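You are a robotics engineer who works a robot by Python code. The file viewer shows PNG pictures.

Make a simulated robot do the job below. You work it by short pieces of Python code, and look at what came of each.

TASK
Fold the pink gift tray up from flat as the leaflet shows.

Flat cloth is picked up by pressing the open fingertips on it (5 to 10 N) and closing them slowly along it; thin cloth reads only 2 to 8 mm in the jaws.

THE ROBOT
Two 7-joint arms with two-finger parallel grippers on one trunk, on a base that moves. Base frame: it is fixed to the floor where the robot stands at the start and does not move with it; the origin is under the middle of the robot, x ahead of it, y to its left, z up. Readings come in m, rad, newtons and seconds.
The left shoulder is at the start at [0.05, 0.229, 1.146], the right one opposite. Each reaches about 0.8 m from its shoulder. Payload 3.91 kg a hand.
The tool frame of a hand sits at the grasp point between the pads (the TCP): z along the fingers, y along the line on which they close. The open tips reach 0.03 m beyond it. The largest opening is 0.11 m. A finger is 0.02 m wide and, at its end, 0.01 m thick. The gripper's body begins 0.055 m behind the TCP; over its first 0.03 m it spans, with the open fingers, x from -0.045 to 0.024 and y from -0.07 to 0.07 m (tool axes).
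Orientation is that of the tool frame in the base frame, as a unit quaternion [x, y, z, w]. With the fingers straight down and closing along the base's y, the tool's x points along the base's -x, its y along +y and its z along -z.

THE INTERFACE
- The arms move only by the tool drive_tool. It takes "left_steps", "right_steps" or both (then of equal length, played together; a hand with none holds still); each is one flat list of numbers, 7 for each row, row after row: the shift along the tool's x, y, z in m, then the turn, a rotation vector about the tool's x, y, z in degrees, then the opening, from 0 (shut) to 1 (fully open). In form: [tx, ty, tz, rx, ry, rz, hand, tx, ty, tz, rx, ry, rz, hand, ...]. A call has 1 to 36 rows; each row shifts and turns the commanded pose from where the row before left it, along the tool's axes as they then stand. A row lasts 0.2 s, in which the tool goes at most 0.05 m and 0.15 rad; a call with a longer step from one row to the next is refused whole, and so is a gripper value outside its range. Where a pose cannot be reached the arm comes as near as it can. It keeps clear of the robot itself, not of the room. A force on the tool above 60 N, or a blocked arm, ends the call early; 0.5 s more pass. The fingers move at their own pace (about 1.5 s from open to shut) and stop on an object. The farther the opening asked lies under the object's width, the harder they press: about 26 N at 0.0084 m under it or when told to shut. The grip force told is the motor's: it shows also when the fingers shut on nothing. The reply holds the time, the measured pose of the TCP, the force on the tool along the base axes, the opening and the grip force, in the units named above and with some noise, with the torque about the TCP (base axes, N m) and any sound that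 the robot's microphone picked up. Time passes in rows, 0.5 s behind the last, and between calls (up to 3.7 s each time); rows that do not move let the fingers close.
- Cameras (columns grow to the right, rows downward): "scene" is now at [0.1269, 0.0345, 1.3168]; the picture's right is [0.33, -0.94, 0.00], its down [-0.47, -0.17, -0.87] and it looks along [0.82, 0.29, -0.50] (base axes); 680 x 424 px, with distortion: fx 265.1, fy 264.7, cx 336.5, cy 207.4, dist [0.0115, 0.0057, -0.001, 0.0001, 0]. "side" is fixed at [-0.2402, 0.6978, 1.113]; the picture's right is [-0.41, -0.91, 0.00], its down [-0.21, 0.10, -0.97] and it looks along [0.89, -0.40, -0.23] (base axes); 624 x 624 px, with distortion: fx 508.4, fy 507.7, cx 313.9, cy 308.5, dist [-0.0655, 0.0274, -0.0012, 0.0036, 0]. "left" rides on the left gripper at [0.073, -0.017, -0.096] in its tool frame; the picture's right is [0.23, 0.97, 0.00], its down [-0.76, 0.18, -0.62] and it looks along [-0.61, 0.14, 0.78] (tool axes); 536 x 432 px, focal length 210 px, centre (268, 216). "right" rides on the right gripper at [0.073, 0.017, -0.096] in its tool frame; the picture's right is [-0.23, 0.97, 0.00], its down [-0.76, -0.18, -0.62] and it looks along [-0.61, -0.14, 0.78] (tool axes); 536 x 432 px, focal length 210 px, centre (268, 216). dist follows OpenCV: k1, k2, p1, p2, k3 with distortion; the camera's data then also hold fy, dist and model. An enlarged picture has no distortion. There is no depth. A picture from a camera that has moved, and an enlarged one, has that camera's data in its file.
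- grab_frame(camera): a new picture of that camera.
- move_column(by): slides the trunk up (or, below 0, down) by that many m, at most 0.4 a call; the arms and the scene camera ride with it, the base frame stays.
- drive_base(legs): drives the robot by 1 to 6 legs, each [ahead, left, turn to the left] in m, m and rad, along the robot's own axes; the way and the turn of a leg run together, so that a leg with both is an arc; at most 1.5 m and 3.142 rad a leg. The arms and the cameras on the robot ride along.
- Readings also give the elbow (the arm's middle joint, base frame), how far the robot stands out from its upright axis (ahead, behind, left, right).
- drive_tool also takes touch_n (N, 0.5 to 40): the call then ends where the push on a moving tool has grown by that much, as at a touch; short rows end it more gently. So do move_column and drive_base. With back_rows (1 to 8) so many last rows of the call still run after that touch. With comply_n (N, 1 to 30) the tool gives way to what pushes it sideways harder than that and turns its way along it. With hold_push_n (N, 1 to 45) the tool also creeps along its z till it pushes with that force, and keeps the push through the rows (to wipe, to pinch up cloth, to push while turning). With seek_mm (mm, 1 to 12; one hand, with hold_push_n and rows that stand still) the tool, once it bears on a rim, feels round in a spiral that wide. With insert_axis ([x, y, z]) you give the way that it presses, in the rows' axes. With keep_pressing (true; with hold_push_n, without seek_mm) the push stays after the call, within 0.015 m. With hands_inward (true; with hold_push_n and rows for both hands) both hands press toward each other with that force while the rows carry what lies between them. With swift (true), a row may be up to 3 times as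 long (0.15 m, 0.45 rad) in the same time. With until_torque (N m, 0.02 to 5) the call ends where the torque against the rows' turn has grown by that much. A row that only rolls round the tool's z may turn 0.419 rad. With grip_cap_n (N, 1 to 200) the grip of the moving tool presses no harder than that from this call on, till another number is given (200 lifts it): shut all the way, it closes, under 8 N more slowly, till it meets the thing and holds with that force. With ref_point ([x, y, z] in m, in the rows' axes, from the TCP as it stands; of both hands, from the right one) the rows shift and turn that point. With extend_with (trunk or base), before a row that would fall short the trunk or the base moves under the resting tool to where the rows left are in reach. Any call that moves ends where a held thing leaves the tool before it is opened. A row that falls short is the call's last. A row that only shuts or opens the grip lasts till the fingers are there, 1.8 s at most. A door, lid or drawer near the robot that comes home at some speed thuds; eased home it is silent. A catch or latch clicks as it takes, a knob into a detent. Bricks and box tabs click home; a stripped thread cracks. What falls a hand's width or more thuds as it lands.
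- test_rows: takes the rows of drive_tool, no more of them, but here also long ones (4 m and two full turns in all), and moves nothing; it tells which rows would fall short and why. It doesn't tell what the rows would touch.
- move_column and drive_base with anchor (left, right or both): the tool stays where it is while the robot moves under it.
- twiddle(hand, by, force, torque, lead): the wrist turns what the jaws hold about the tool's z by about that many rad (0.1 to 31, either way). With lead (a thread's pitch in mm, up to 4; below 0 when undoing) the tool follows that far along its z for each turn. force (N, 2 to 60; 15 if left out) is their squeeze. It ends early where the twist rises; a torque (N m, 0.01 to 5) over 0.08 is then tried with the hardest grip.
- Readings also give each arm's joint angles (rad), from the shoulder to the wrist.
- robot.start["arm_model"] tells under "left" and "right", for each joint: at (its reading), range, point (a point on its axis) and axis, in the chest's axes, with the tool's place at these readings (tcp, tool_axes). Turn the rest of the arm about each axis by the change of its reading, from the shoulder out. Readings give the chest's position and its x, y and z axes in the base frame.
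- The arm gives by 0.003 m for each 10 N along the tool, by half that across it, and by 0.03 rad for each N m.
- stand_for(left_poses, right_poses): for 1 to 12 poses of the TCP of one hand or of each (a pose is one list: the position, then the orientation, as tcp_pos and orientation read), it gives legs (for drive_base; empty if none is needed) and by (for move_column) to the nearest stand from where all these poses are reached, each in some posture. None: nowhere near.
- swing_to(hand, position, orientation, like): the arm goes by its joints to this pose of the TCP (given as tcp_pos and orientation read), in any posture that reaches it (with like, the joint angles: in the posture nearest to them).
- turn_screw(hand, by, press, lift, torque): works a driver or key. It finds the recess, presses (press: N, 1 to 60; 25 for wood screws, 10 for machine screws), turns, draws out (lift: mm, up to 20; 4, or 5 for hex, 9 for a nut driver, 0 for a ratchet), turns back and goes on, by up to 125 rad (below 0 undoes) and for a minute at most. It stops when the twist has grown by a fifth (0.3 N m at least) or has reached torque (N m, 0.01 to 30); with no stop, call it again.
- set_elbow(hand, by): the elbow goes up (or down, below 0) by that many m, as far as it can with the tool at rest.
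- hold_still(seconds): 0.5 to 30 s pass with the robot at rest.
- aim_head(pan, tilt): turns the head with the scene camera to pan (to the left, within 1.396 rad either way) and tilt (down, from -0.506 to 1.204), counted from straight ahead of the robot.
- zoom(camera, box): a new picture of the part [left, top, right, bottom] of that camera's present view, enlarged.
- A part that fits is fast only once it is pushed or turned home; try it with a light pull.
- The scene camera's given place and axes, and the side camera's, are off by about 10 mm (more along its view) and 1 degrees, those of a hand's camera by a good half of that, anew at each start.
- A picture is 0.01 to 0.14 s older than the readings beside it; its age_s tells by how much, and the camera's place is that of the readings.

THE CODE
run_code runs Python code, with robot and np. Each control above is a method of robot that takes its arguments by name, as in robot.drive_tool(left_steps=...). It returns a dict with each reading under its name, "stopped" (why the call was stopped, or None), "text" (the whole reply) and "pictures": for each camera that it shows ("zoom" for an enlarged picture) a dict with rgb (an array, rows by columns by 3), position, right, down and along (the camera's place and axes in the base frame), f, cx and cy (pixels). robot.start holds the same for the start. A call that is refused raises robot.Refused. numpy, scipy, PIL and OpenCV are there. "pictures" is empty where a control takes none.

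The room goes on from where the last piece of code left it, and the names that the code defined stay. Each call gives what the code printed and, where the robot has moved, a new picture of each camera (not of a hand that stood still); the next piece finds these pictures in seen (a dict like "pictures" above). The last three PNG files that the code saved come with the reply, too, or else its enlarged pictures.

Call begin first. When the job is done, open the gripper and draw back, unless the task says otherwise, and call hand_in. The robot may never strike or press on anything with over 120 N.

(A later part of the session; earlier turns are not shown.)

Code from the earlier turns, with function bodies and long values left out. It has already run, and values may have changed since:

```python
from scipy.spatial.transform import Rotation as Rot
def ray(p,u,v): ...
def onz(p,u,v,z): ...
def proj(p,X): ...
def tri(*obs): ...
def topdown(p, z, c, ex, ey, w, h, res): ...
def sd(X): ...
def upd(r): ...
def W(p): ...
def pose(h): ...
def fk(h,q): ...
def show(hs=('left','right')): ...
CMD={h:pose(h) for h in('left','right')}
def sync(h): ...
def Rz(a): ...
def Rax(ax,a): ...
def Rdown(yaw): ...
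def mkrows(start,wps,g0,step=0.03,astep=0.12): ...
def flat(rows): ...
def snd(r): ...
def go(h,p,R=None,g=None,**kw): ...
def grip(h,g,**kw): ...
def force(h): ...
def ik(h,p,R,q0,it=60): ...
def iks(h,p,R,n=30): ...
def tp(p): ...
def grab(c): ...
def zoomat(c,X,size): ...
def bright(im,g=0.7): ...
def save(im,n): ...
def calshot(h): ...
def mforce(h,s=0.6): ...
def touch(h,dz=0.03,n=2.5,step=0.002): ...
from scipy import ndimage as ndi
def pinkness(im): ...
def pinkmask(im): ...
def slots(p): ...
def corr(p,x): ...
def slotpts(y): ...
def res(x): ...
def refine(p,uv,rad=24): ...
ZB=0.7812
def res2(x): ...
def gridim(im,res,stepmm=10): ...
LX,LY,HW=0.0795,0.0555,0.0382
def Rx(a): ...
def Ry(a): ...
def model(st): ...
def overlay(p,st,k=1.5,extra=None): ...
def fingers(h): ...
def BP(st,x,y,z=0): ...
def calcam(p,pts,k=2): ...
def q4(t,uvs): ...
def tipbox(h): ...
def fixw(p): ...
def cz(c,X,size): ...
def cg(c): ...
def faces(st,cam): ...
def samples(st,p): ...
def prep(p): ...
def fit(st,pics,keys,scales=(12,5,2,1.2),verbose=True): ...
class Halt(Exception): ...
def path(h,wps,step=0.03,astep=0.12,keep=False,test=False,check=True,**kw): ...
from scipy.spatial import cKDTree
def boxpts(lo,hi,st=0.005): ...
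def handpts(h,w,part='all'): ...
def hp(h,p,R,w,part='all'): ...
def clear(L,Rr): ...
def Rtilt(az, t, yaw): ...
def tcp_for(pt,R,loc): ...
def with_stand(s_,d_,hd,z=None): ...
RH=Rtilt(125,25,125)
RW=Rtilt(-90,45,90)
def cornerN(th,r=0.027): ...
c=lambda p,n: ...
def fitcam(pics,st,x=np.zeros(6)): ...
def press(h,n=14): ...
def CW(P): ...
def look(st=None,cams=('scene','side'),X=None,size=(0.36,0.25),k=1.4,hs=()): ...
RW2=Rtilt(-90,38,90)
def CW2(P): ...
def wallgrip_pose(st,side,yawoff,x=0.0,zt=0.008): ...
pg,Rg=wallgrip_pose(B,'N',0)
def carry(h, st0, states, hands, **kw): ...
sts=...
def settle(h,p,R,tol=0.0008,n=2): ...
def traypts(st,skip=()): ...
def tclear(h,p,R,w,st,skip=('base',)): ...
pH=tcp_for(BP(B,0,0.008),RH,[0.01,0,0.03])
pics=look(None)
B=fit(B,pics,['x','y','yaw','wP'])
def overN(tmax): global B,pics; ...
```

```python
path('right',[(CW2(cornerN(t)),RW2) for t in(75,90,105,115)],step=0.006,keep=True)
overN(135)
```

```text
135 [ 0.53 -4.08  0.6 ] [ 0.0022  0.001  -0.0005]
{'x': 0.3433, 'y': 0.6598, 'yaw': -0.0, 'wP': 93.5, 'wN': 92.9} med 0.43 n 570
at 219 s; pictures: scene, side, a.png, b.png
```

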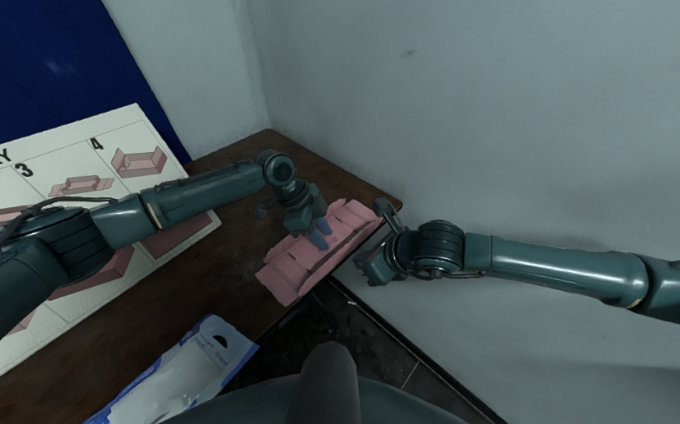

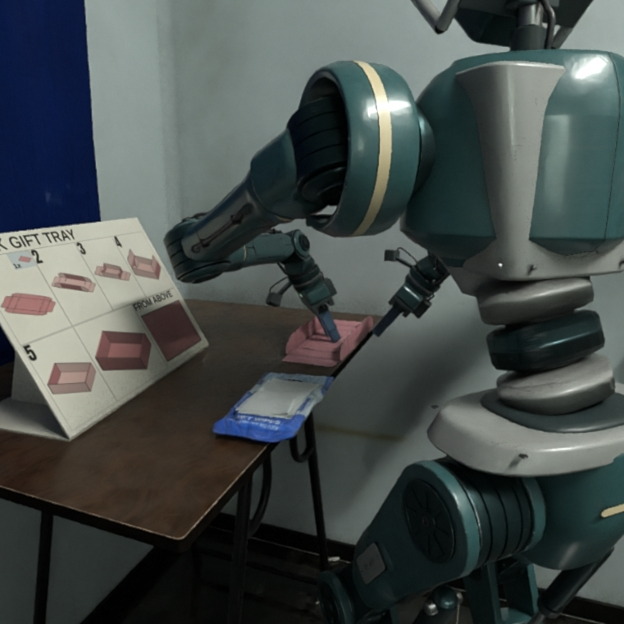

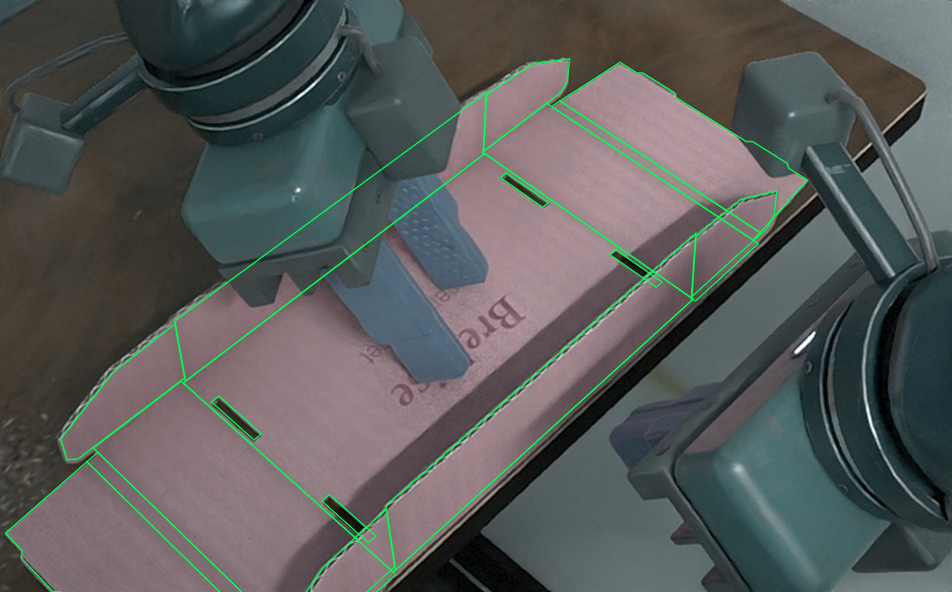

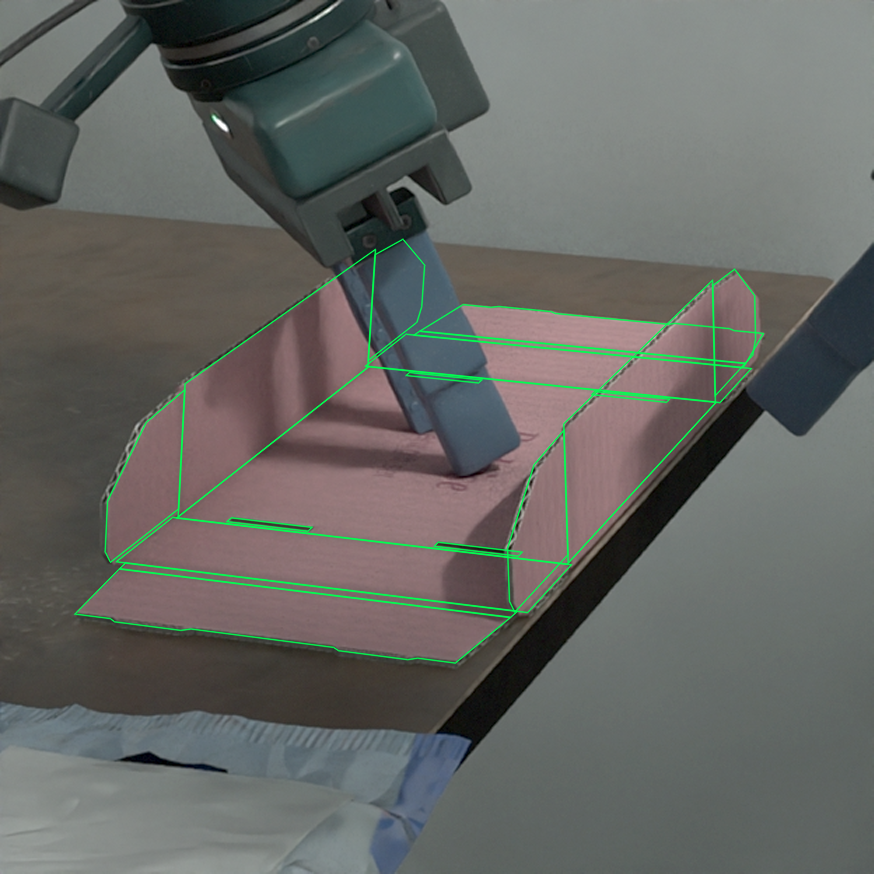

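```python
go('right',CW2(BP(B,0.02,-0.20,0.07)),RW2,keep=True)
go('left',pose('left')[0]+[-0.002,0.002,0.075],RH,0.25)
pg,Rg=wallgrip_pose(B,'P',180);pg=pg-Rz(B['yaw'])@[0,0.001,0]
go('left',pg+[0,0,0.055],Rg);settle('left',pg+[0,0,0.055],Rg)
go('left',pg,Rg,keep=True,step=0.015);settle('left',pg,Rg);show(['left'])
grip('left',0.0,grip_cap_n=12);upd(robot.hold_still(seconds=0.7));show(['left'])
carry('left',B,[(B['x'],B['y']+0.004,0,0.03)],(pg,Rg),keep=True,step=0.008)
sts=[(0.335,0.685,20,0.03)]+[(0.33,0.688,y,0.03) for y in range(40,91,10)]
carry('left',B,sts,(pg,Rg),keep=True,step=0.02,astep=0.1)
carry('left',B,[(0.33,0.688,90,0.001)],(pg,Rg),keep=True,step=0.006);show(['left'])
grip('left',0.2);upd(robot.hold_still(seconds=0.5))
go('left',CMD['left'][0]+[0,0,0.055],keep=True,step=0.015)
go('left',[0.30,0.80,0.92],RH,0.3,keep=True)
B=dict(x=0.33,y=0.688,yaw=90,wP=93,wN=93)
pics=look(None,size=(0.40,0.36));B=fit(B,pics,['x','y','yaw','wP','wN'])
save(overlay(pics[0],B,1.4),'a.png');save(overlay(pics[1],B,1.4),'b.png')
```

```text
left p [0.3437 0.7156 0.8191] z [ 0.002 -0.004 -1.   ] y [-0.001  1.    -0.004] F [-0.5  0.5 -0.7] w 0.0269 gf 0.1 elb [0.046 0.75  1.041] q [ 1.22  0.3  -1.43  1.2   1.24 -1.48  0.18]
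t 226.7 stopped None
left p [0.3426 0.7144 0.8194] z [ 0.001 -0.002 -1.   ] y [-0.001  1.    -0.002] F [ 0.1 -1.1 -0.7] w 0.0016 gf 12.9 elb [0.046 0.75  1.041] q [ 1.22  0.3  -1.43  1.2   1.24 -1.48  0.19]
t 229.0 stopped None
left p [0.2722 0.687  0.8197] z [-0.004 -0.005 -1.   ] y [-1.     0.002  0.004] F [0.2 0.9 0.1] w 0.0016 gf 12.9 elb [-0.017  0.773  1.008] q [ 1.06  0.48 -1.3   1.6   1.13 -1.6   1.91]
t 235.5 stopped None
{'x': 0.3302, 'y': 0.6852, 'yaw': 89.9, 'wP': 88.0, 'wN': 96.9} med 0.36 n 625
at 243 s; pictures: scene, right, left, side, a.png, b.png
```

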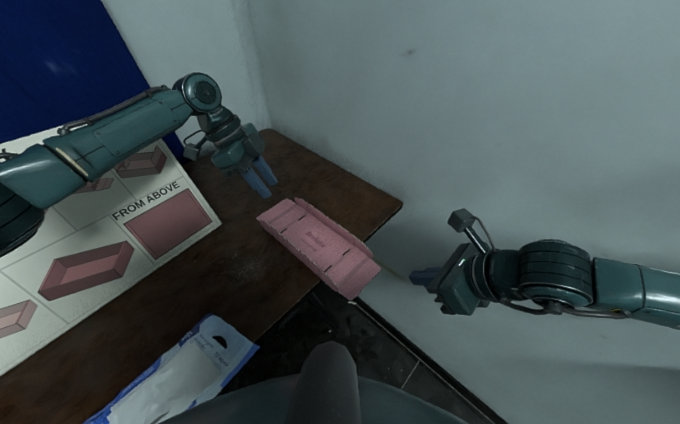

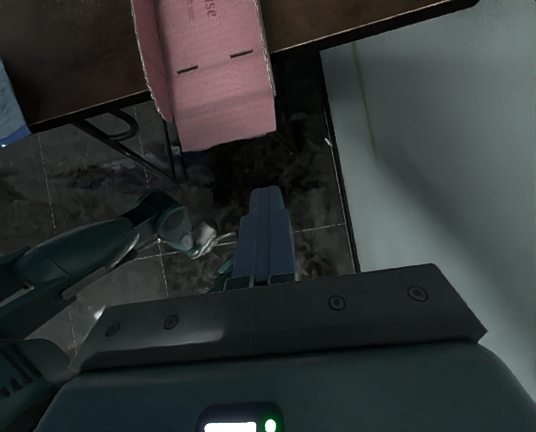

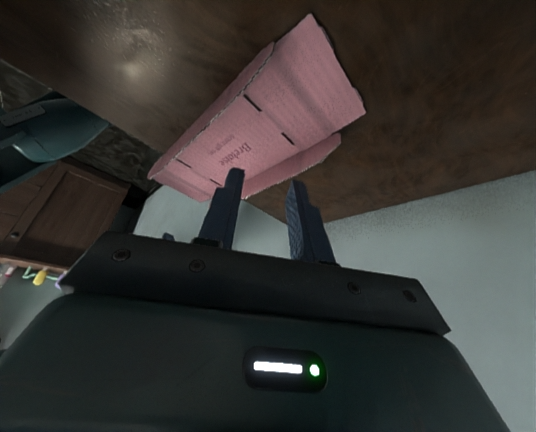

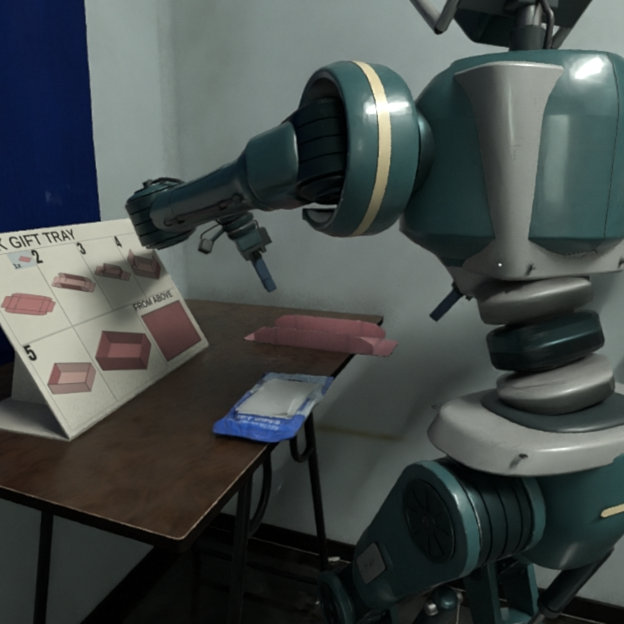

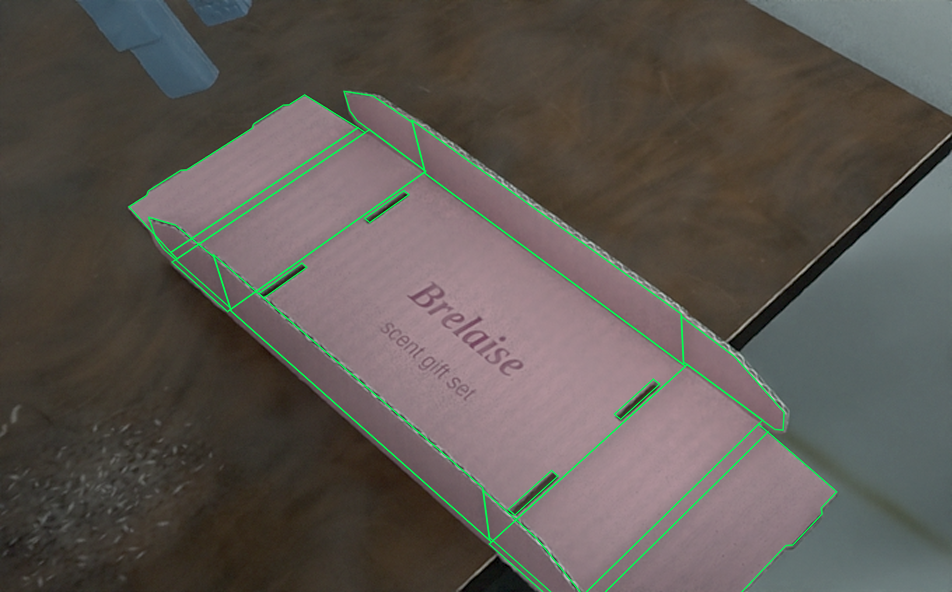

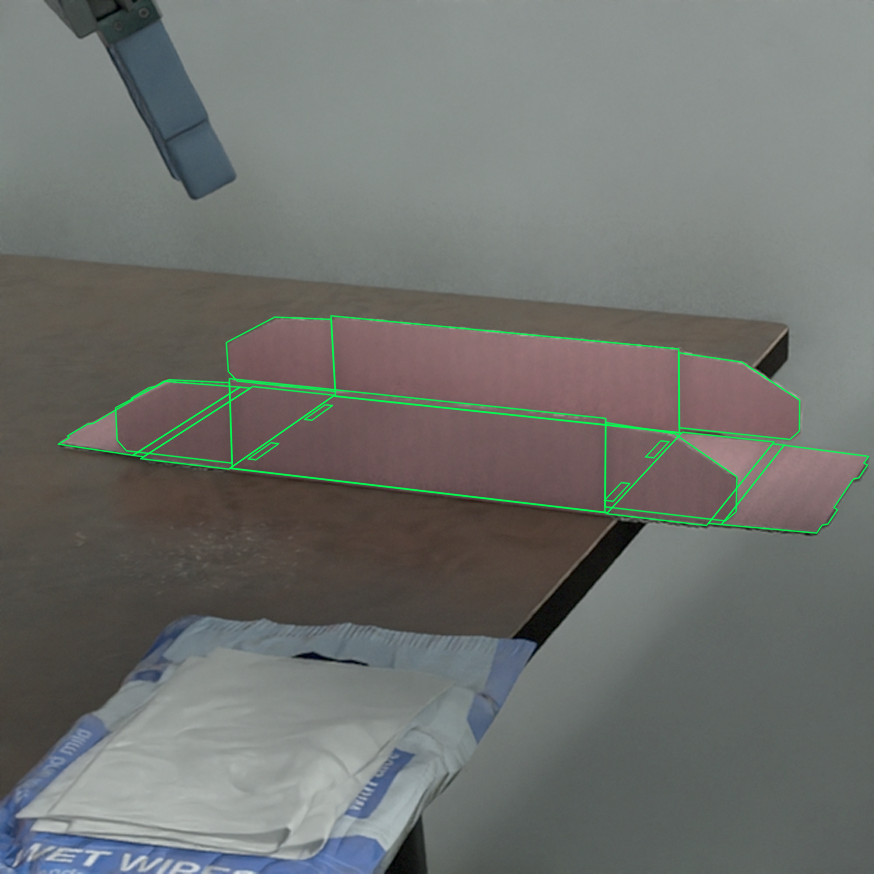

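```python
def topview(h='right',X=None,H=0.2,size=0.25,R=None):
    R=Rtilt(-90,38,90) if R is None else R;X=BP(B,0,0) if X is None else X
    sg=1 if h=='right' else -1
    p=X+[0,0,H]-R@[0.073,sg*0.017,-0.096]
    go(h,p,R);upd(robot.hold_still(seconds=0.5));return cz(h,X,size)
go('left',[0.25,0.80,0.94],RH)
z=topview(X=BP(B,-0.03,0),H=0.22,size=0.28);show()
b=fit(B,[z],['x','y','yaw','wP','wN'])
save(overlay(z,b,2.2),'a.png')
im=topdown(z,ZB+0.037,(b['x'],b['y']),(1,0),(0,1),0.16,0.2,0.0002);save(gridim(bright(im),0.0002),'b.png')
```

```text
left p [0.2496 0.7992 0.9396] z [ 0.239 -0.349 -0.906] y [ 0.82   0.572 -0.004] F [ 1.1 -0.6  0.2] w 0.0326 gf 0.1 elb [-0.091  0.814  1.074] q [ 1.22  0.78 -1.12  1.45  1.68 -1.52 -1.06]
right p [0.3113 0.6563 0.88  ] z [-0.004  0.619 -0.786] y [ 1.     0.004 -0.002] F [ 0.4 -1.1  0.5] w 0.0 gf 19.2 elb [0.447 0.27  1.029] q [ 1.17  0.38 -1.47  1.78 -2.31  1.03  0.61]
t 246.9 stopped None
{'x': 0.3373, 'y': 0.6871, 'yaw': 90.0, 'wP': 81.8, 'wN': 104.8} med 0.21 n 202
at 247 s; pictures: scene, right, left, side, a.png, b.png
```

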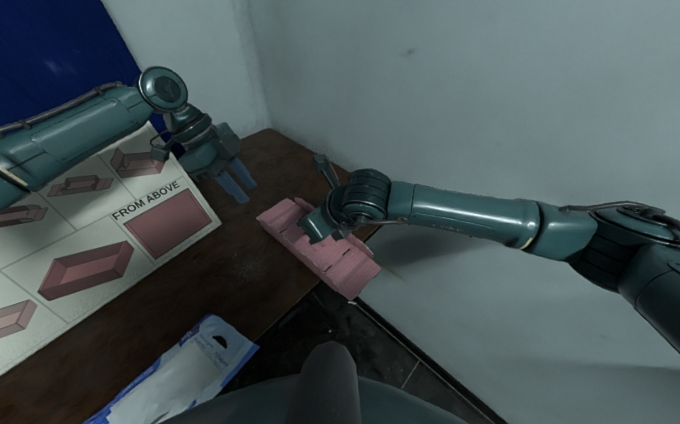

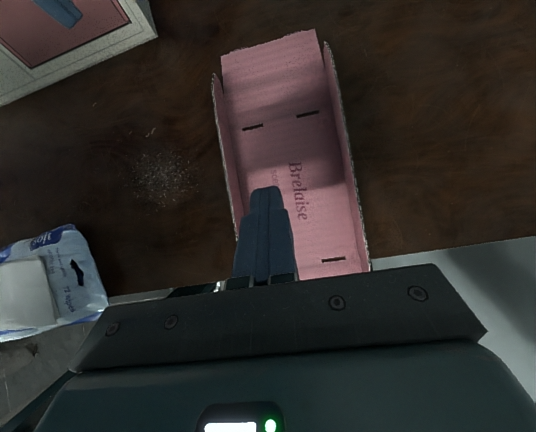

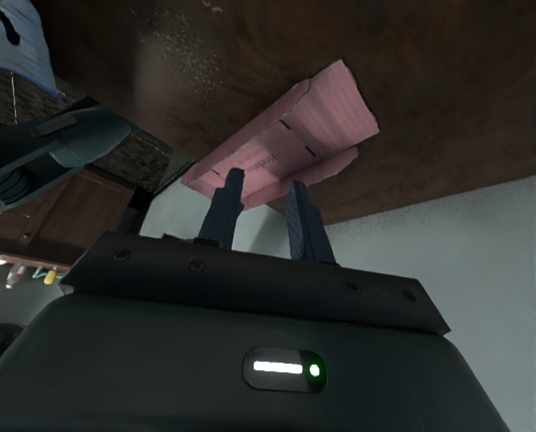

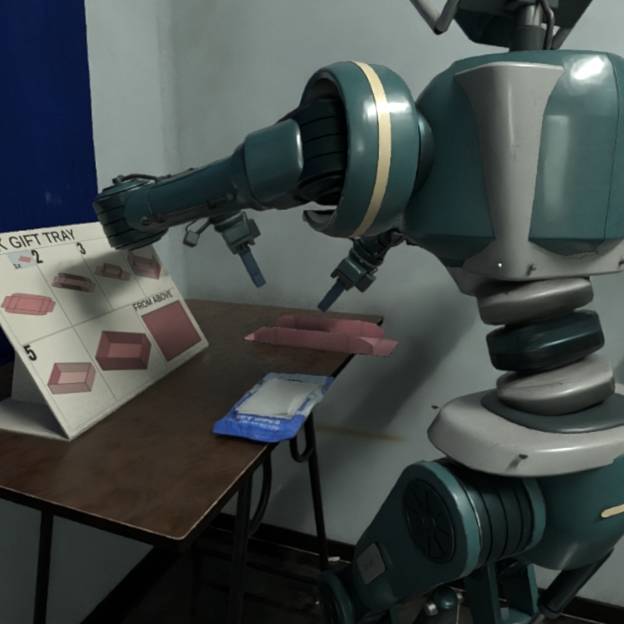

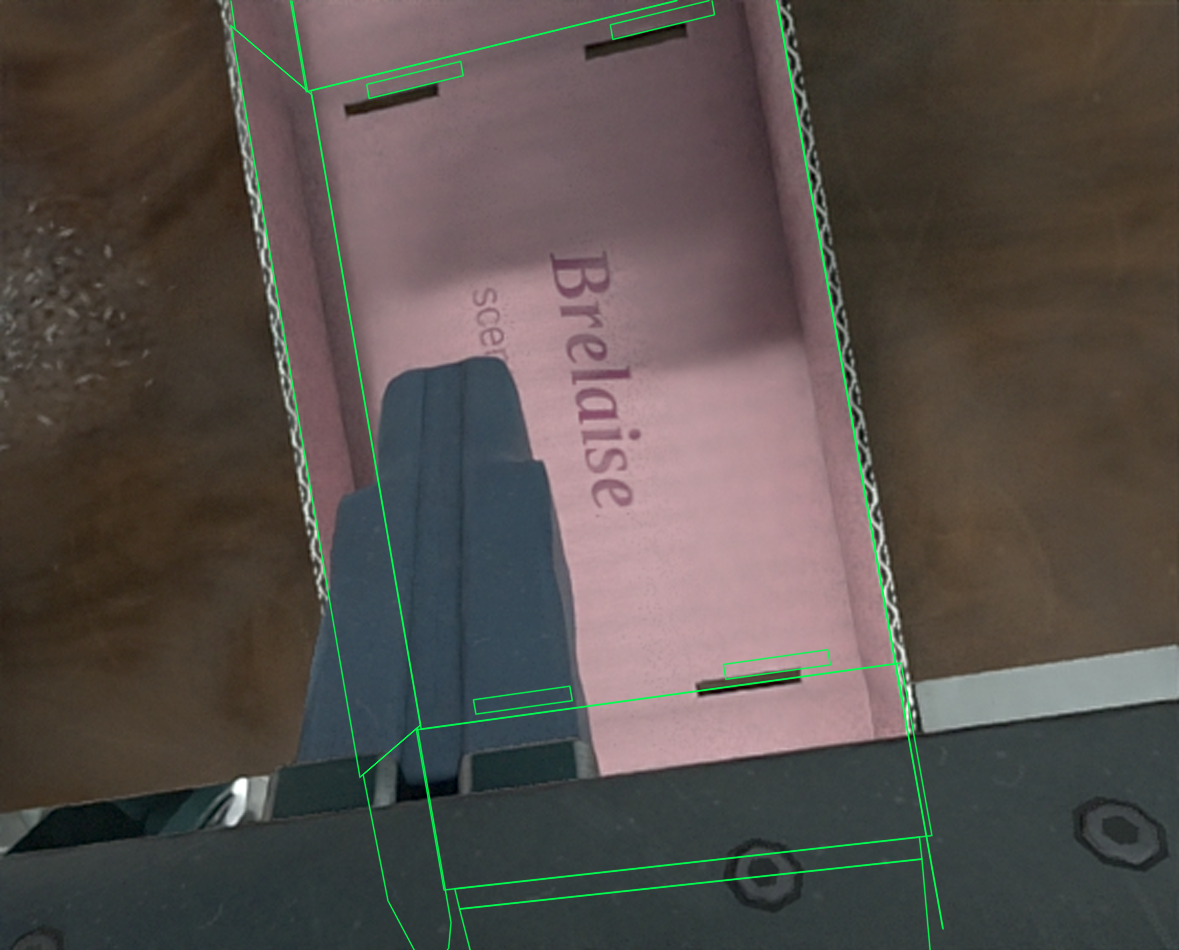

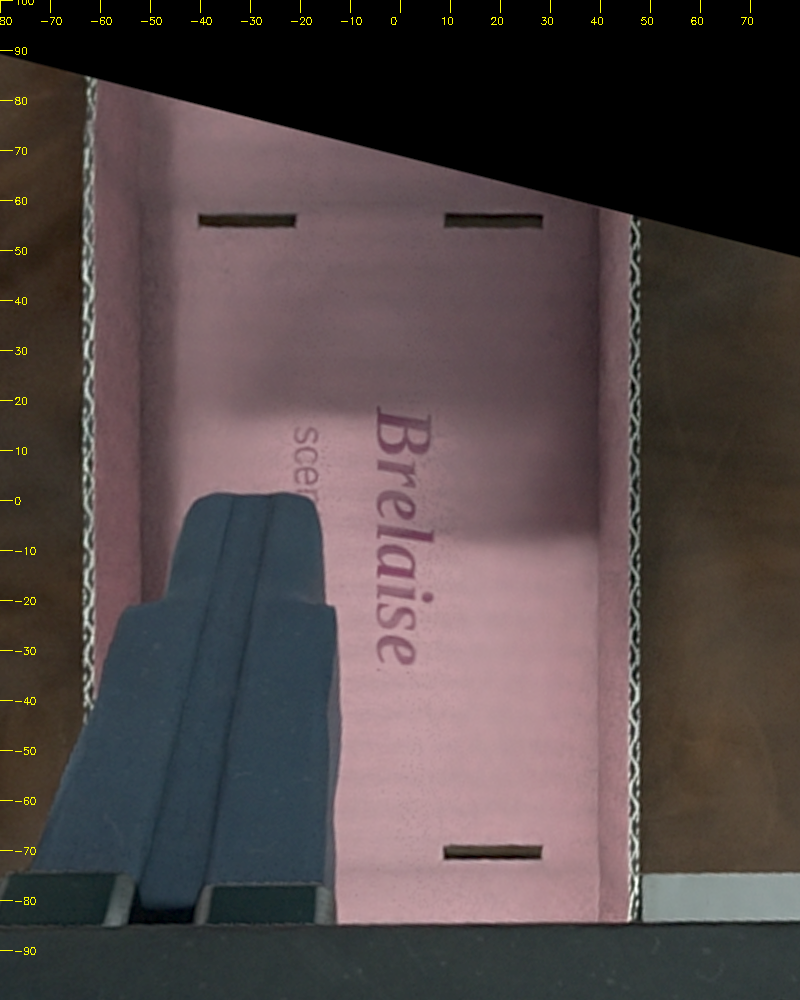

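```python
B=dict(B,wP=90.3,wN=94.7)
B=fit(B,pics,['x','y','yaw'])
RH2=Rtilt(95,22,95)
def holdpose(x=0.025): return tcp_for(BP(B,x,0),RH2,[0.01,0,0.03])
RE=Rtilt(-90,30,90)
def tipc(P,R=None): return tcp_for(P,RE if R is None else R,[-0.01,0,0.03])   # lowest edge of the shut tip
pH=holdpose()
print(tclear('left',pH,RH2,0.055,B),clear((pH,RH2,0.055),(tipc(BP(B,-0.04,-0.04,0.016)),RE,0)),clear((pH,RH2,0.055),(tipc(BP(B,-0.04,-0.03,0.06)),RE,0)))
go('right',tipc(BP(B,-0.11,-0.03,0.07)),RE)
def hold(x=0.025,n=14):
    pH=holdpose(x)
    go('left',pH+[0,0,0.06],RH2,0.5);settle('left',pH+[0,0,0.06],RH2);go('left',pH+[0,0,0.006],RH2,keep=True,step=0.02)
    touch('left',0.015,2.5,0.0015);press('left',n)
hold()
go('right',tipc(BP(B,-0.045,-0.03,0.05)),RE);settle('right',tipc(BP(B,-0.045,-0.03,0.05)),RE)
go('right',tipc(BP(B,-0.045,-0.03,0.018)),RE,keep=True,step=0.015);show()
pics=look(B,hs=('left','right'),size=(0.34,0.3))
```

```text
{'x': 0.3295, 'y': 0.6852, 'yaw': 89.8, 'wP': 90.3, 'wN': 94.7} med 0.71 n 613
{'wN': 9.4, 'wP': 11.5} (np.float64(0.031), array([0.361, 0.688, 0.953]), np.float64(0.439)) (np.float64(0.043), array([0.344, 0.65 , 0.875]), np.float64(0.429))
STOP stopped in row 6 (left hand): the force on the tool changed by as much as was asked; the commanded pose now li
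touch [0.3305 0.7133 0.8142] F [-0.44  0.14  0.49]
press [0.3307 0.7133 0.8137] [ 0.1  1.8 13.5] None
left p [0.3307 0.7133 0.8137] z [ 0.038 -0.37  -0.928] y [0.996 0.088 0.006] F [-0.7  1.1 13.5] w 0.0547 gf 0.3 elb [0.027 0.757 1.025] q [ 1.14  0.35 -1.3   1.07  1.55 -1.46 -1.56]
right p [0.3583 0.6327 0.8295] z [-0.006  0.499 -0.866] y [ 1.     0.004 -0.004] F [ 0.2 -0.8  0. ] w 0.0 gf 19.5 elb [0.445 0.249 1.02 ] q [ 1.13  0.43 -1.48  1.65 -2.18  1.02  0.42]
t 258.5 stopped None
at 258 s; pictures: scene, right, left, side, a.png, b.png
```

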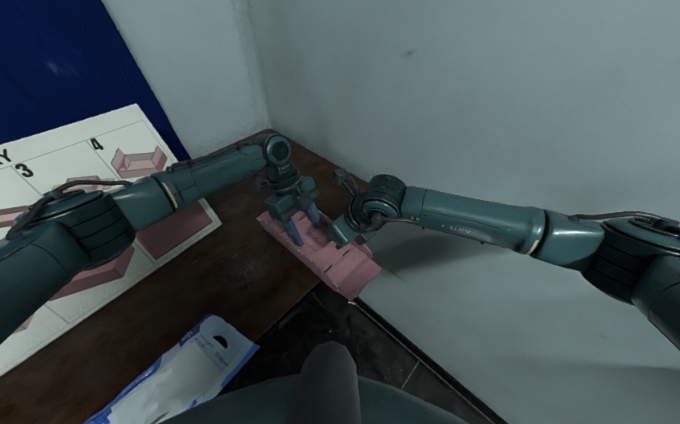

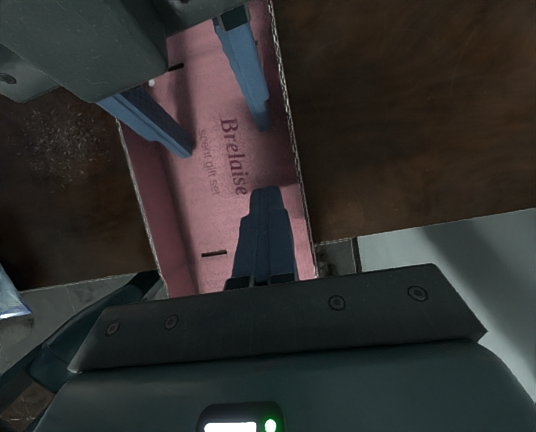

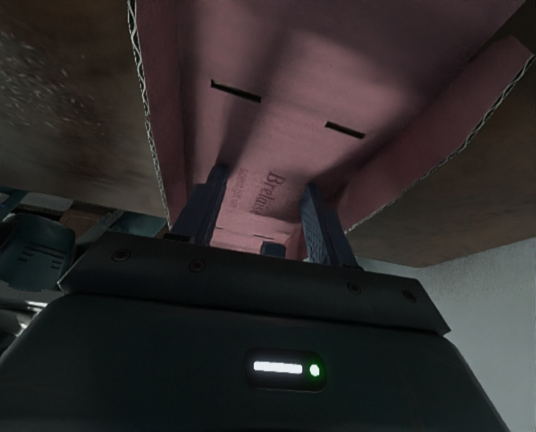

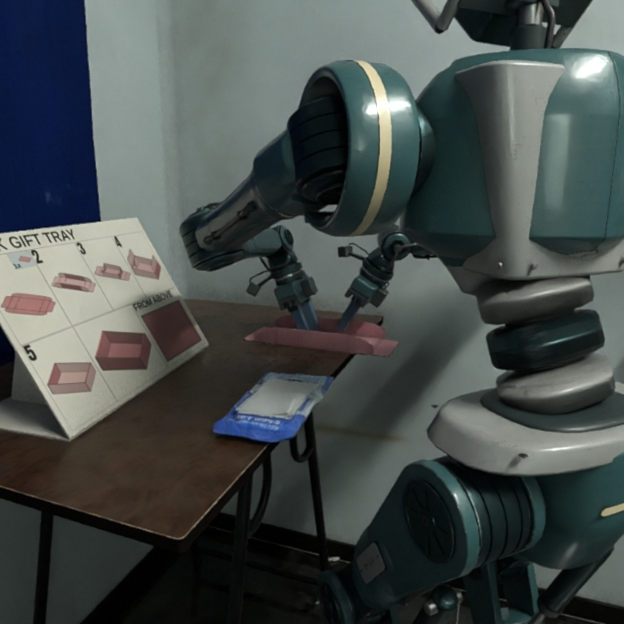

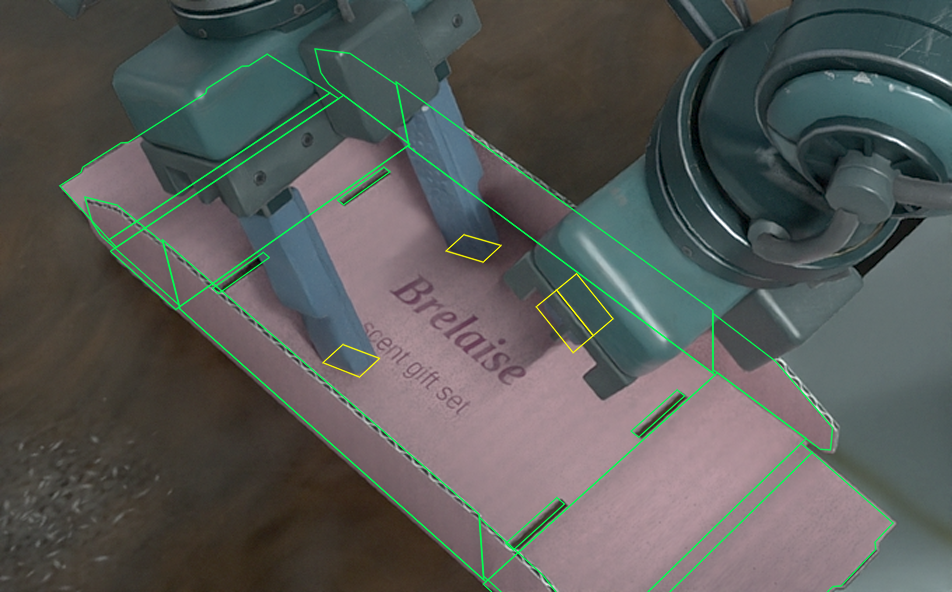

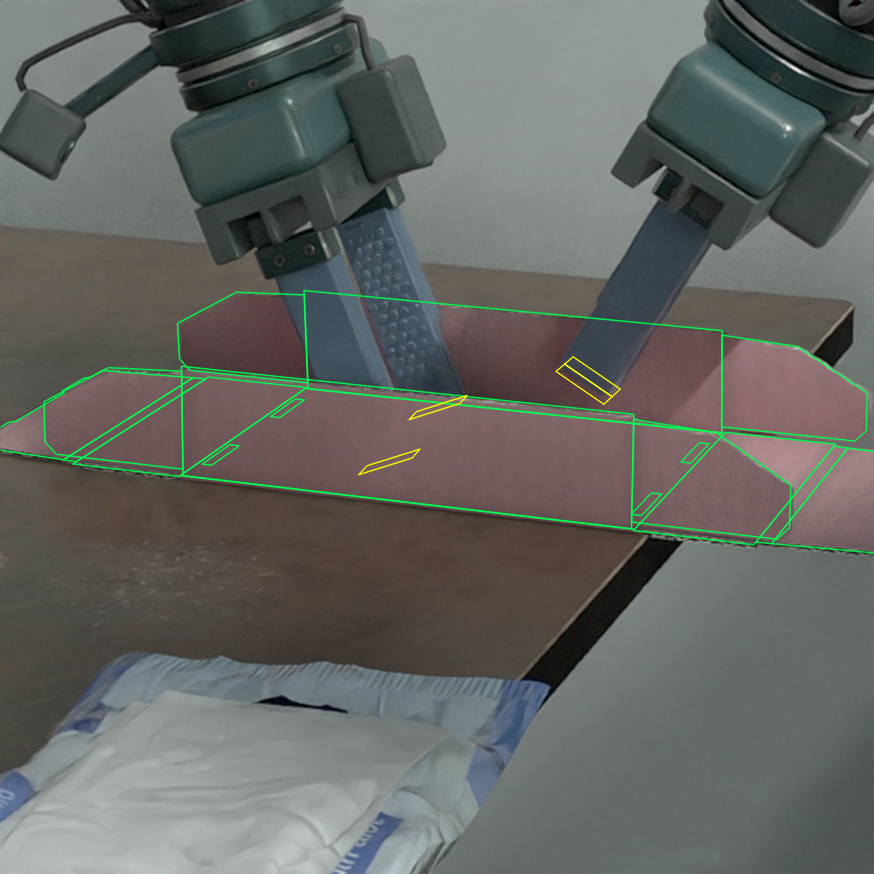

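```python
def wallstrip(z,x0=-0.05):
    return topdown(z,ZB+0.037,BP(B,x0+0.04,0)[:2],Rz(B['yaw'])@[0,-1,0],Rz(B['yaw'])@[1,0,0],0.15,0.05,0.000125)
def wallshot():
    upd(robot.hold_still(seconds=0.5));return cz('right',BP(B,-0.01,0,0.03),0.16)
P0=tipc(BP(B,-0.045,-0.03,0.018))
s0_=wallstrip(wallshot())
def unbend(ys):
    for y in ys:
        go('right',tipc(BP(B,-0.045,-y,0.018)),RE,keep=True,step=0.003);print(y,mforce('right').round(2))
    go('right',P0,RE,keep=True,step=0.006)
    return wallstrip(wallshot())
s1_=unbend([0.046,0.050,0.054])
save(np.vstack([gridim(bright(s),0.000125,5) for s in(s0_,s1_)]),'a.png')
```

```text
0.046 [-0.35 -0.26  0.23]
0.05 [-0.59  0.19  0.45]
0.054 [-2.31 -0.12 -0.74]
at 266 s; pictures: scene, side, a.png
```

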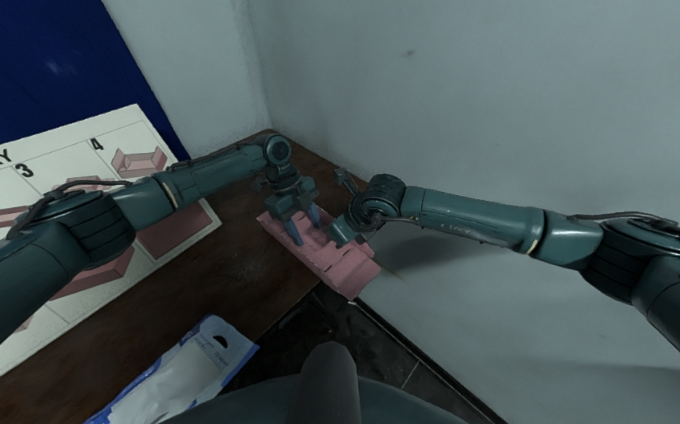

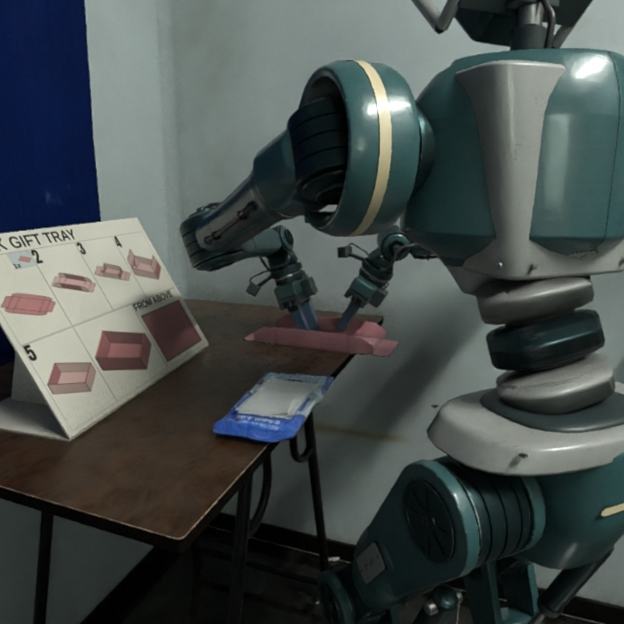

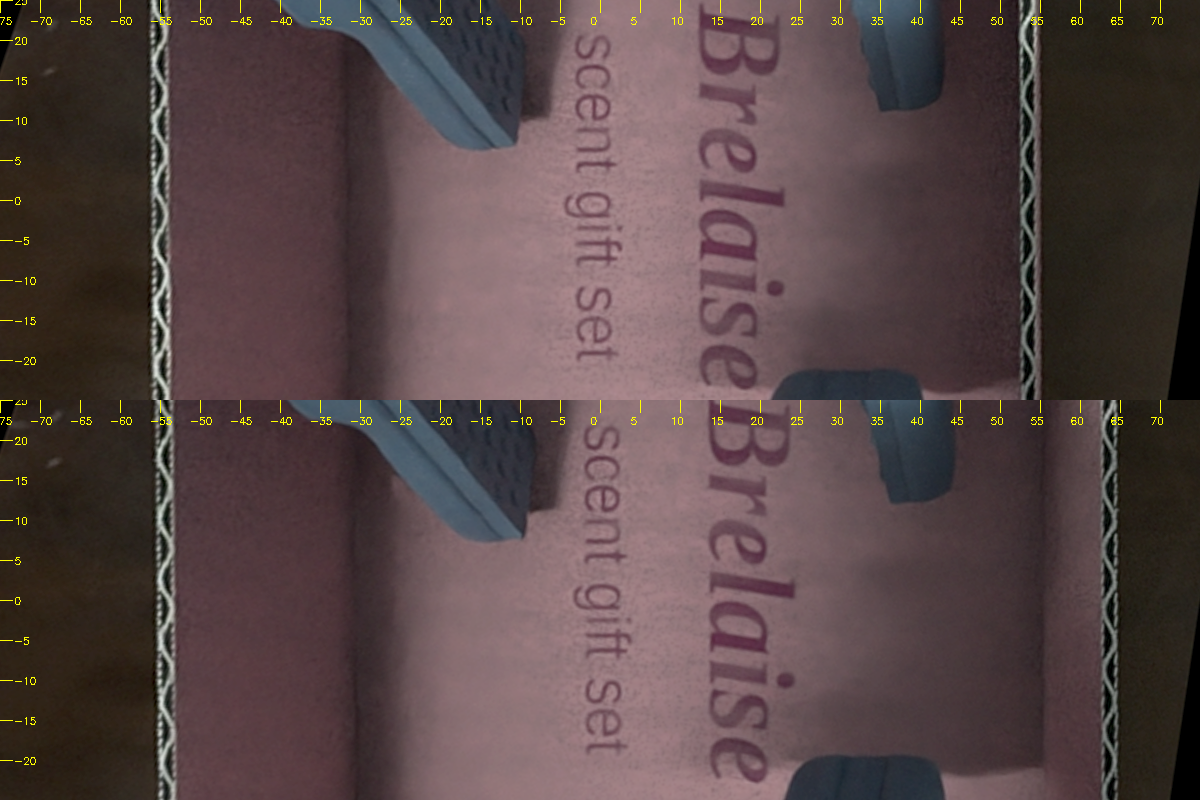

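```python
B['wN']=80.5
go('right',tipc(BP(B,-0.06,-0.03,0.06)),RE,keep=True,step=0.015)
go('right',tipc(BP(B,-0.06,-0.09,0.06)),RE,keep=True)
go('left',pose('left')[0]+[0,0,0.015],RH2,0.27)
pH=tcp_for(BP(B,0.018,0.014),RH2,[0.01,0,0.03])
RE2=Rtilt(-90,34,90)
def sideN(th,x=-0.04,r=0.026):
    t=np.radians(th);return tipc(BP(B,x,-LY-r*np.cos(t)-0.0023*np.sin(t)-0.009,r*np.sin(t)-0.0023*np.cos(t)),RE2)
print(tclear('left',pH,RH2,0.03,dict(B,wN=130)),clear((pH,RH2,0.03),(sideN(132),RE2,0)))
go('left',pH+[0,0,0.008],RH2);settle('left',pH+[0,0,0.008],RH2);touch('left',0.015,2.5,0.0015);press('left',18)
go('right',sideN(65)+[0.008,0,0.0],RE2);settle('right',sideN(65)+[0.008,0,0.0],RE2)
def gapshot():
    z=wallshot();return topdown(z,ZB+0.037,BP(B,-0.02,0)[:2],Rz(B['yaw'])@[0,-1,0],Rz(B['yaw'])@[1,0,0],0.15,0.03,0.000125)
PV=tipc(BP(B,-0.075,-0.005,0.055),RE2)
def overside(tmax):
    path('right',[(sideN(t),RE2) for t in(75,90,105,tmax-10)],step=0.005,keep=True)
    path('right',[(sideN(t),RE2) for t in(tmax-5,tmax)],step=0.002,keep=True);print(tmax,mforce('right').round(2))
    path('right',[(sideN(t),RE2) for t in(105,90,70)]+[(sideN(65)+[0.006,0,0],RE2),(sideN(65)+[0.006,-0.01,0.035],RE2),(PV,RE2)],step=0.008,keep=True)
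    s=gapshot()
    path('right',[(sideN(65)+[0.006,-0.01,0.035],RE2),(sideN(65)+[0.006,0,0],RE2)],step=0.015,keep=True)
    return s
s2_=overside(120)
save(gridim(bright(s2_),0.000125,5),'a.png')
```

```text
{'wP': 10.0} (np.float64(0.041), array([0.368, 0.662, 0.813]), np.float64(0.448))
STOP stopped in row 8 (left hand): the force on the tool changed by as much as was asked; the commanded pose now li
touch [0.3166 0.7071 0.8142] F [-0.28 -0.29  0.41]
press [0.3167 0.7071 0.8137] [-3.8 -1.9 16.8] None
120 [0.77 0.17 1.78]
at 289 s; pictures: scene, right, left, side, a.png
```

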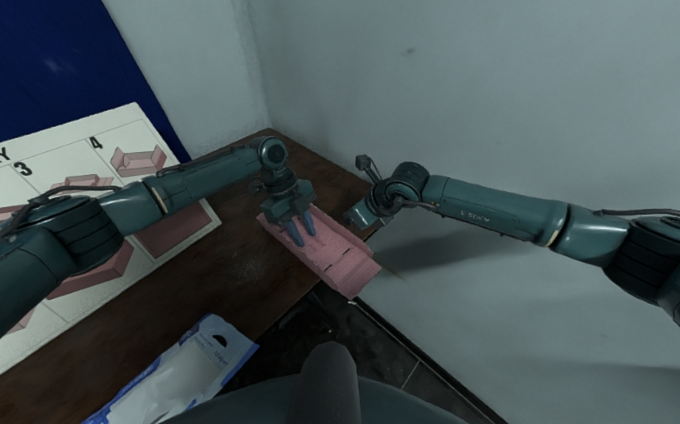

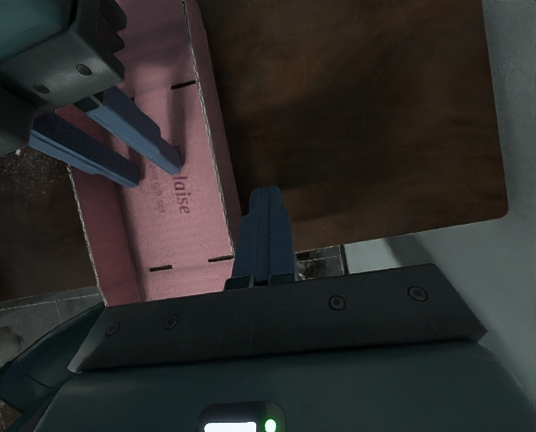

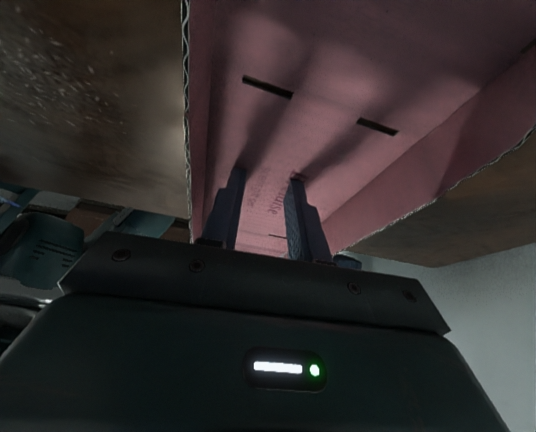

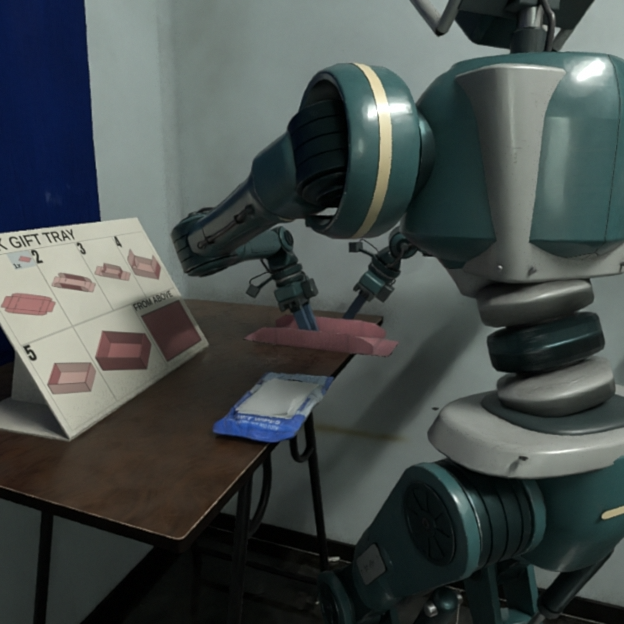

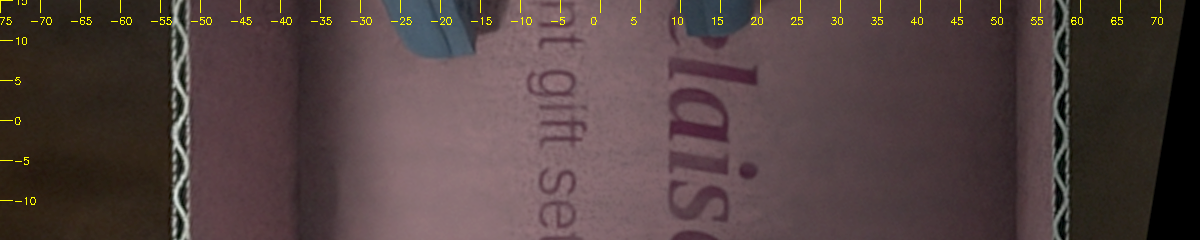

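```python
def gapmeas(s):
    g=s.astype(float);w=(g.min(2)).mean(0);red=(g[...,0]-g[...,1]).mean(0)
    pink=((g[...,0]>1.15*g[...,1])&(g[...,2]>0.97*g[...,1])).mean(0)>0.5
    lab,n=ndi.label(ndi.binary_closing(pink,iterations=6));k=np.argmax([(lab==i).sum() for i in range(1,n+1)])+1;xs=np.nonzero(lab==k)[0]
    return round((xs[0]-600)*0.125,1),round((xs[-1]-600)*0.125,1),round((xs[-1]-xs[0])*0.125,1)
print(gapmeas(s0_[160:400]),gapmeas(s1_[160:400]),gapmeas(s2_[120:]))
path('right',[(sideN(65)+[0.006,-0.01,0.035],RE2),(PV,RE2)],step=0.015,keep=True)
def nudgeN(y):
    path('right',[(tipc(BP(B,-0.06,-0.028,0.05),RE2),RE2),(tipc(BP(B,-0.055,-0.035,0.028),RE2),RE2)],step=0.015,keep=True)
    go('right',tipc(BP(B,-0.055,-y,0.028),RE2),RE2,keep=True,step=0.002);print(y,mforce('right').round(2))
    z=cz('right',BP(B,-0.03,-0.055,0.03),0.1)
    path('right',[(tipc(BP(B,-0.055,-0.033,0.028),RE2),RE2),(tipc(BP(B,-0.06,-0.028,0.05),RE2),RE2),(PV,RE2)],step=0.012,keep=True)
    s=gapshot();print(gapmeas(s[120:]));return s,z
s3_,z=nudgeN(0.049)
save(np.vstack([gridim(bright(s),0.000125,5) for s in(s2_,s3_)]),'a.png');save(bright(z['rgb']),'b.png')
```

```text
(np.float64(-53.6), np.float64(52.2), np.float64(105.9)) (np.float64(-53.1), np.float64(62.5), np.float64(115.6)) (np.float64(-51.2), np.float64(56.4), np.float64(107.6))
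0.049 [-0.64 -0.17 -0.06]
(np.float64(-52.1), np.float64(61.4), np.float64(113.5))
at 297 s; pictures: scene, right, side, a.png, b.png
```

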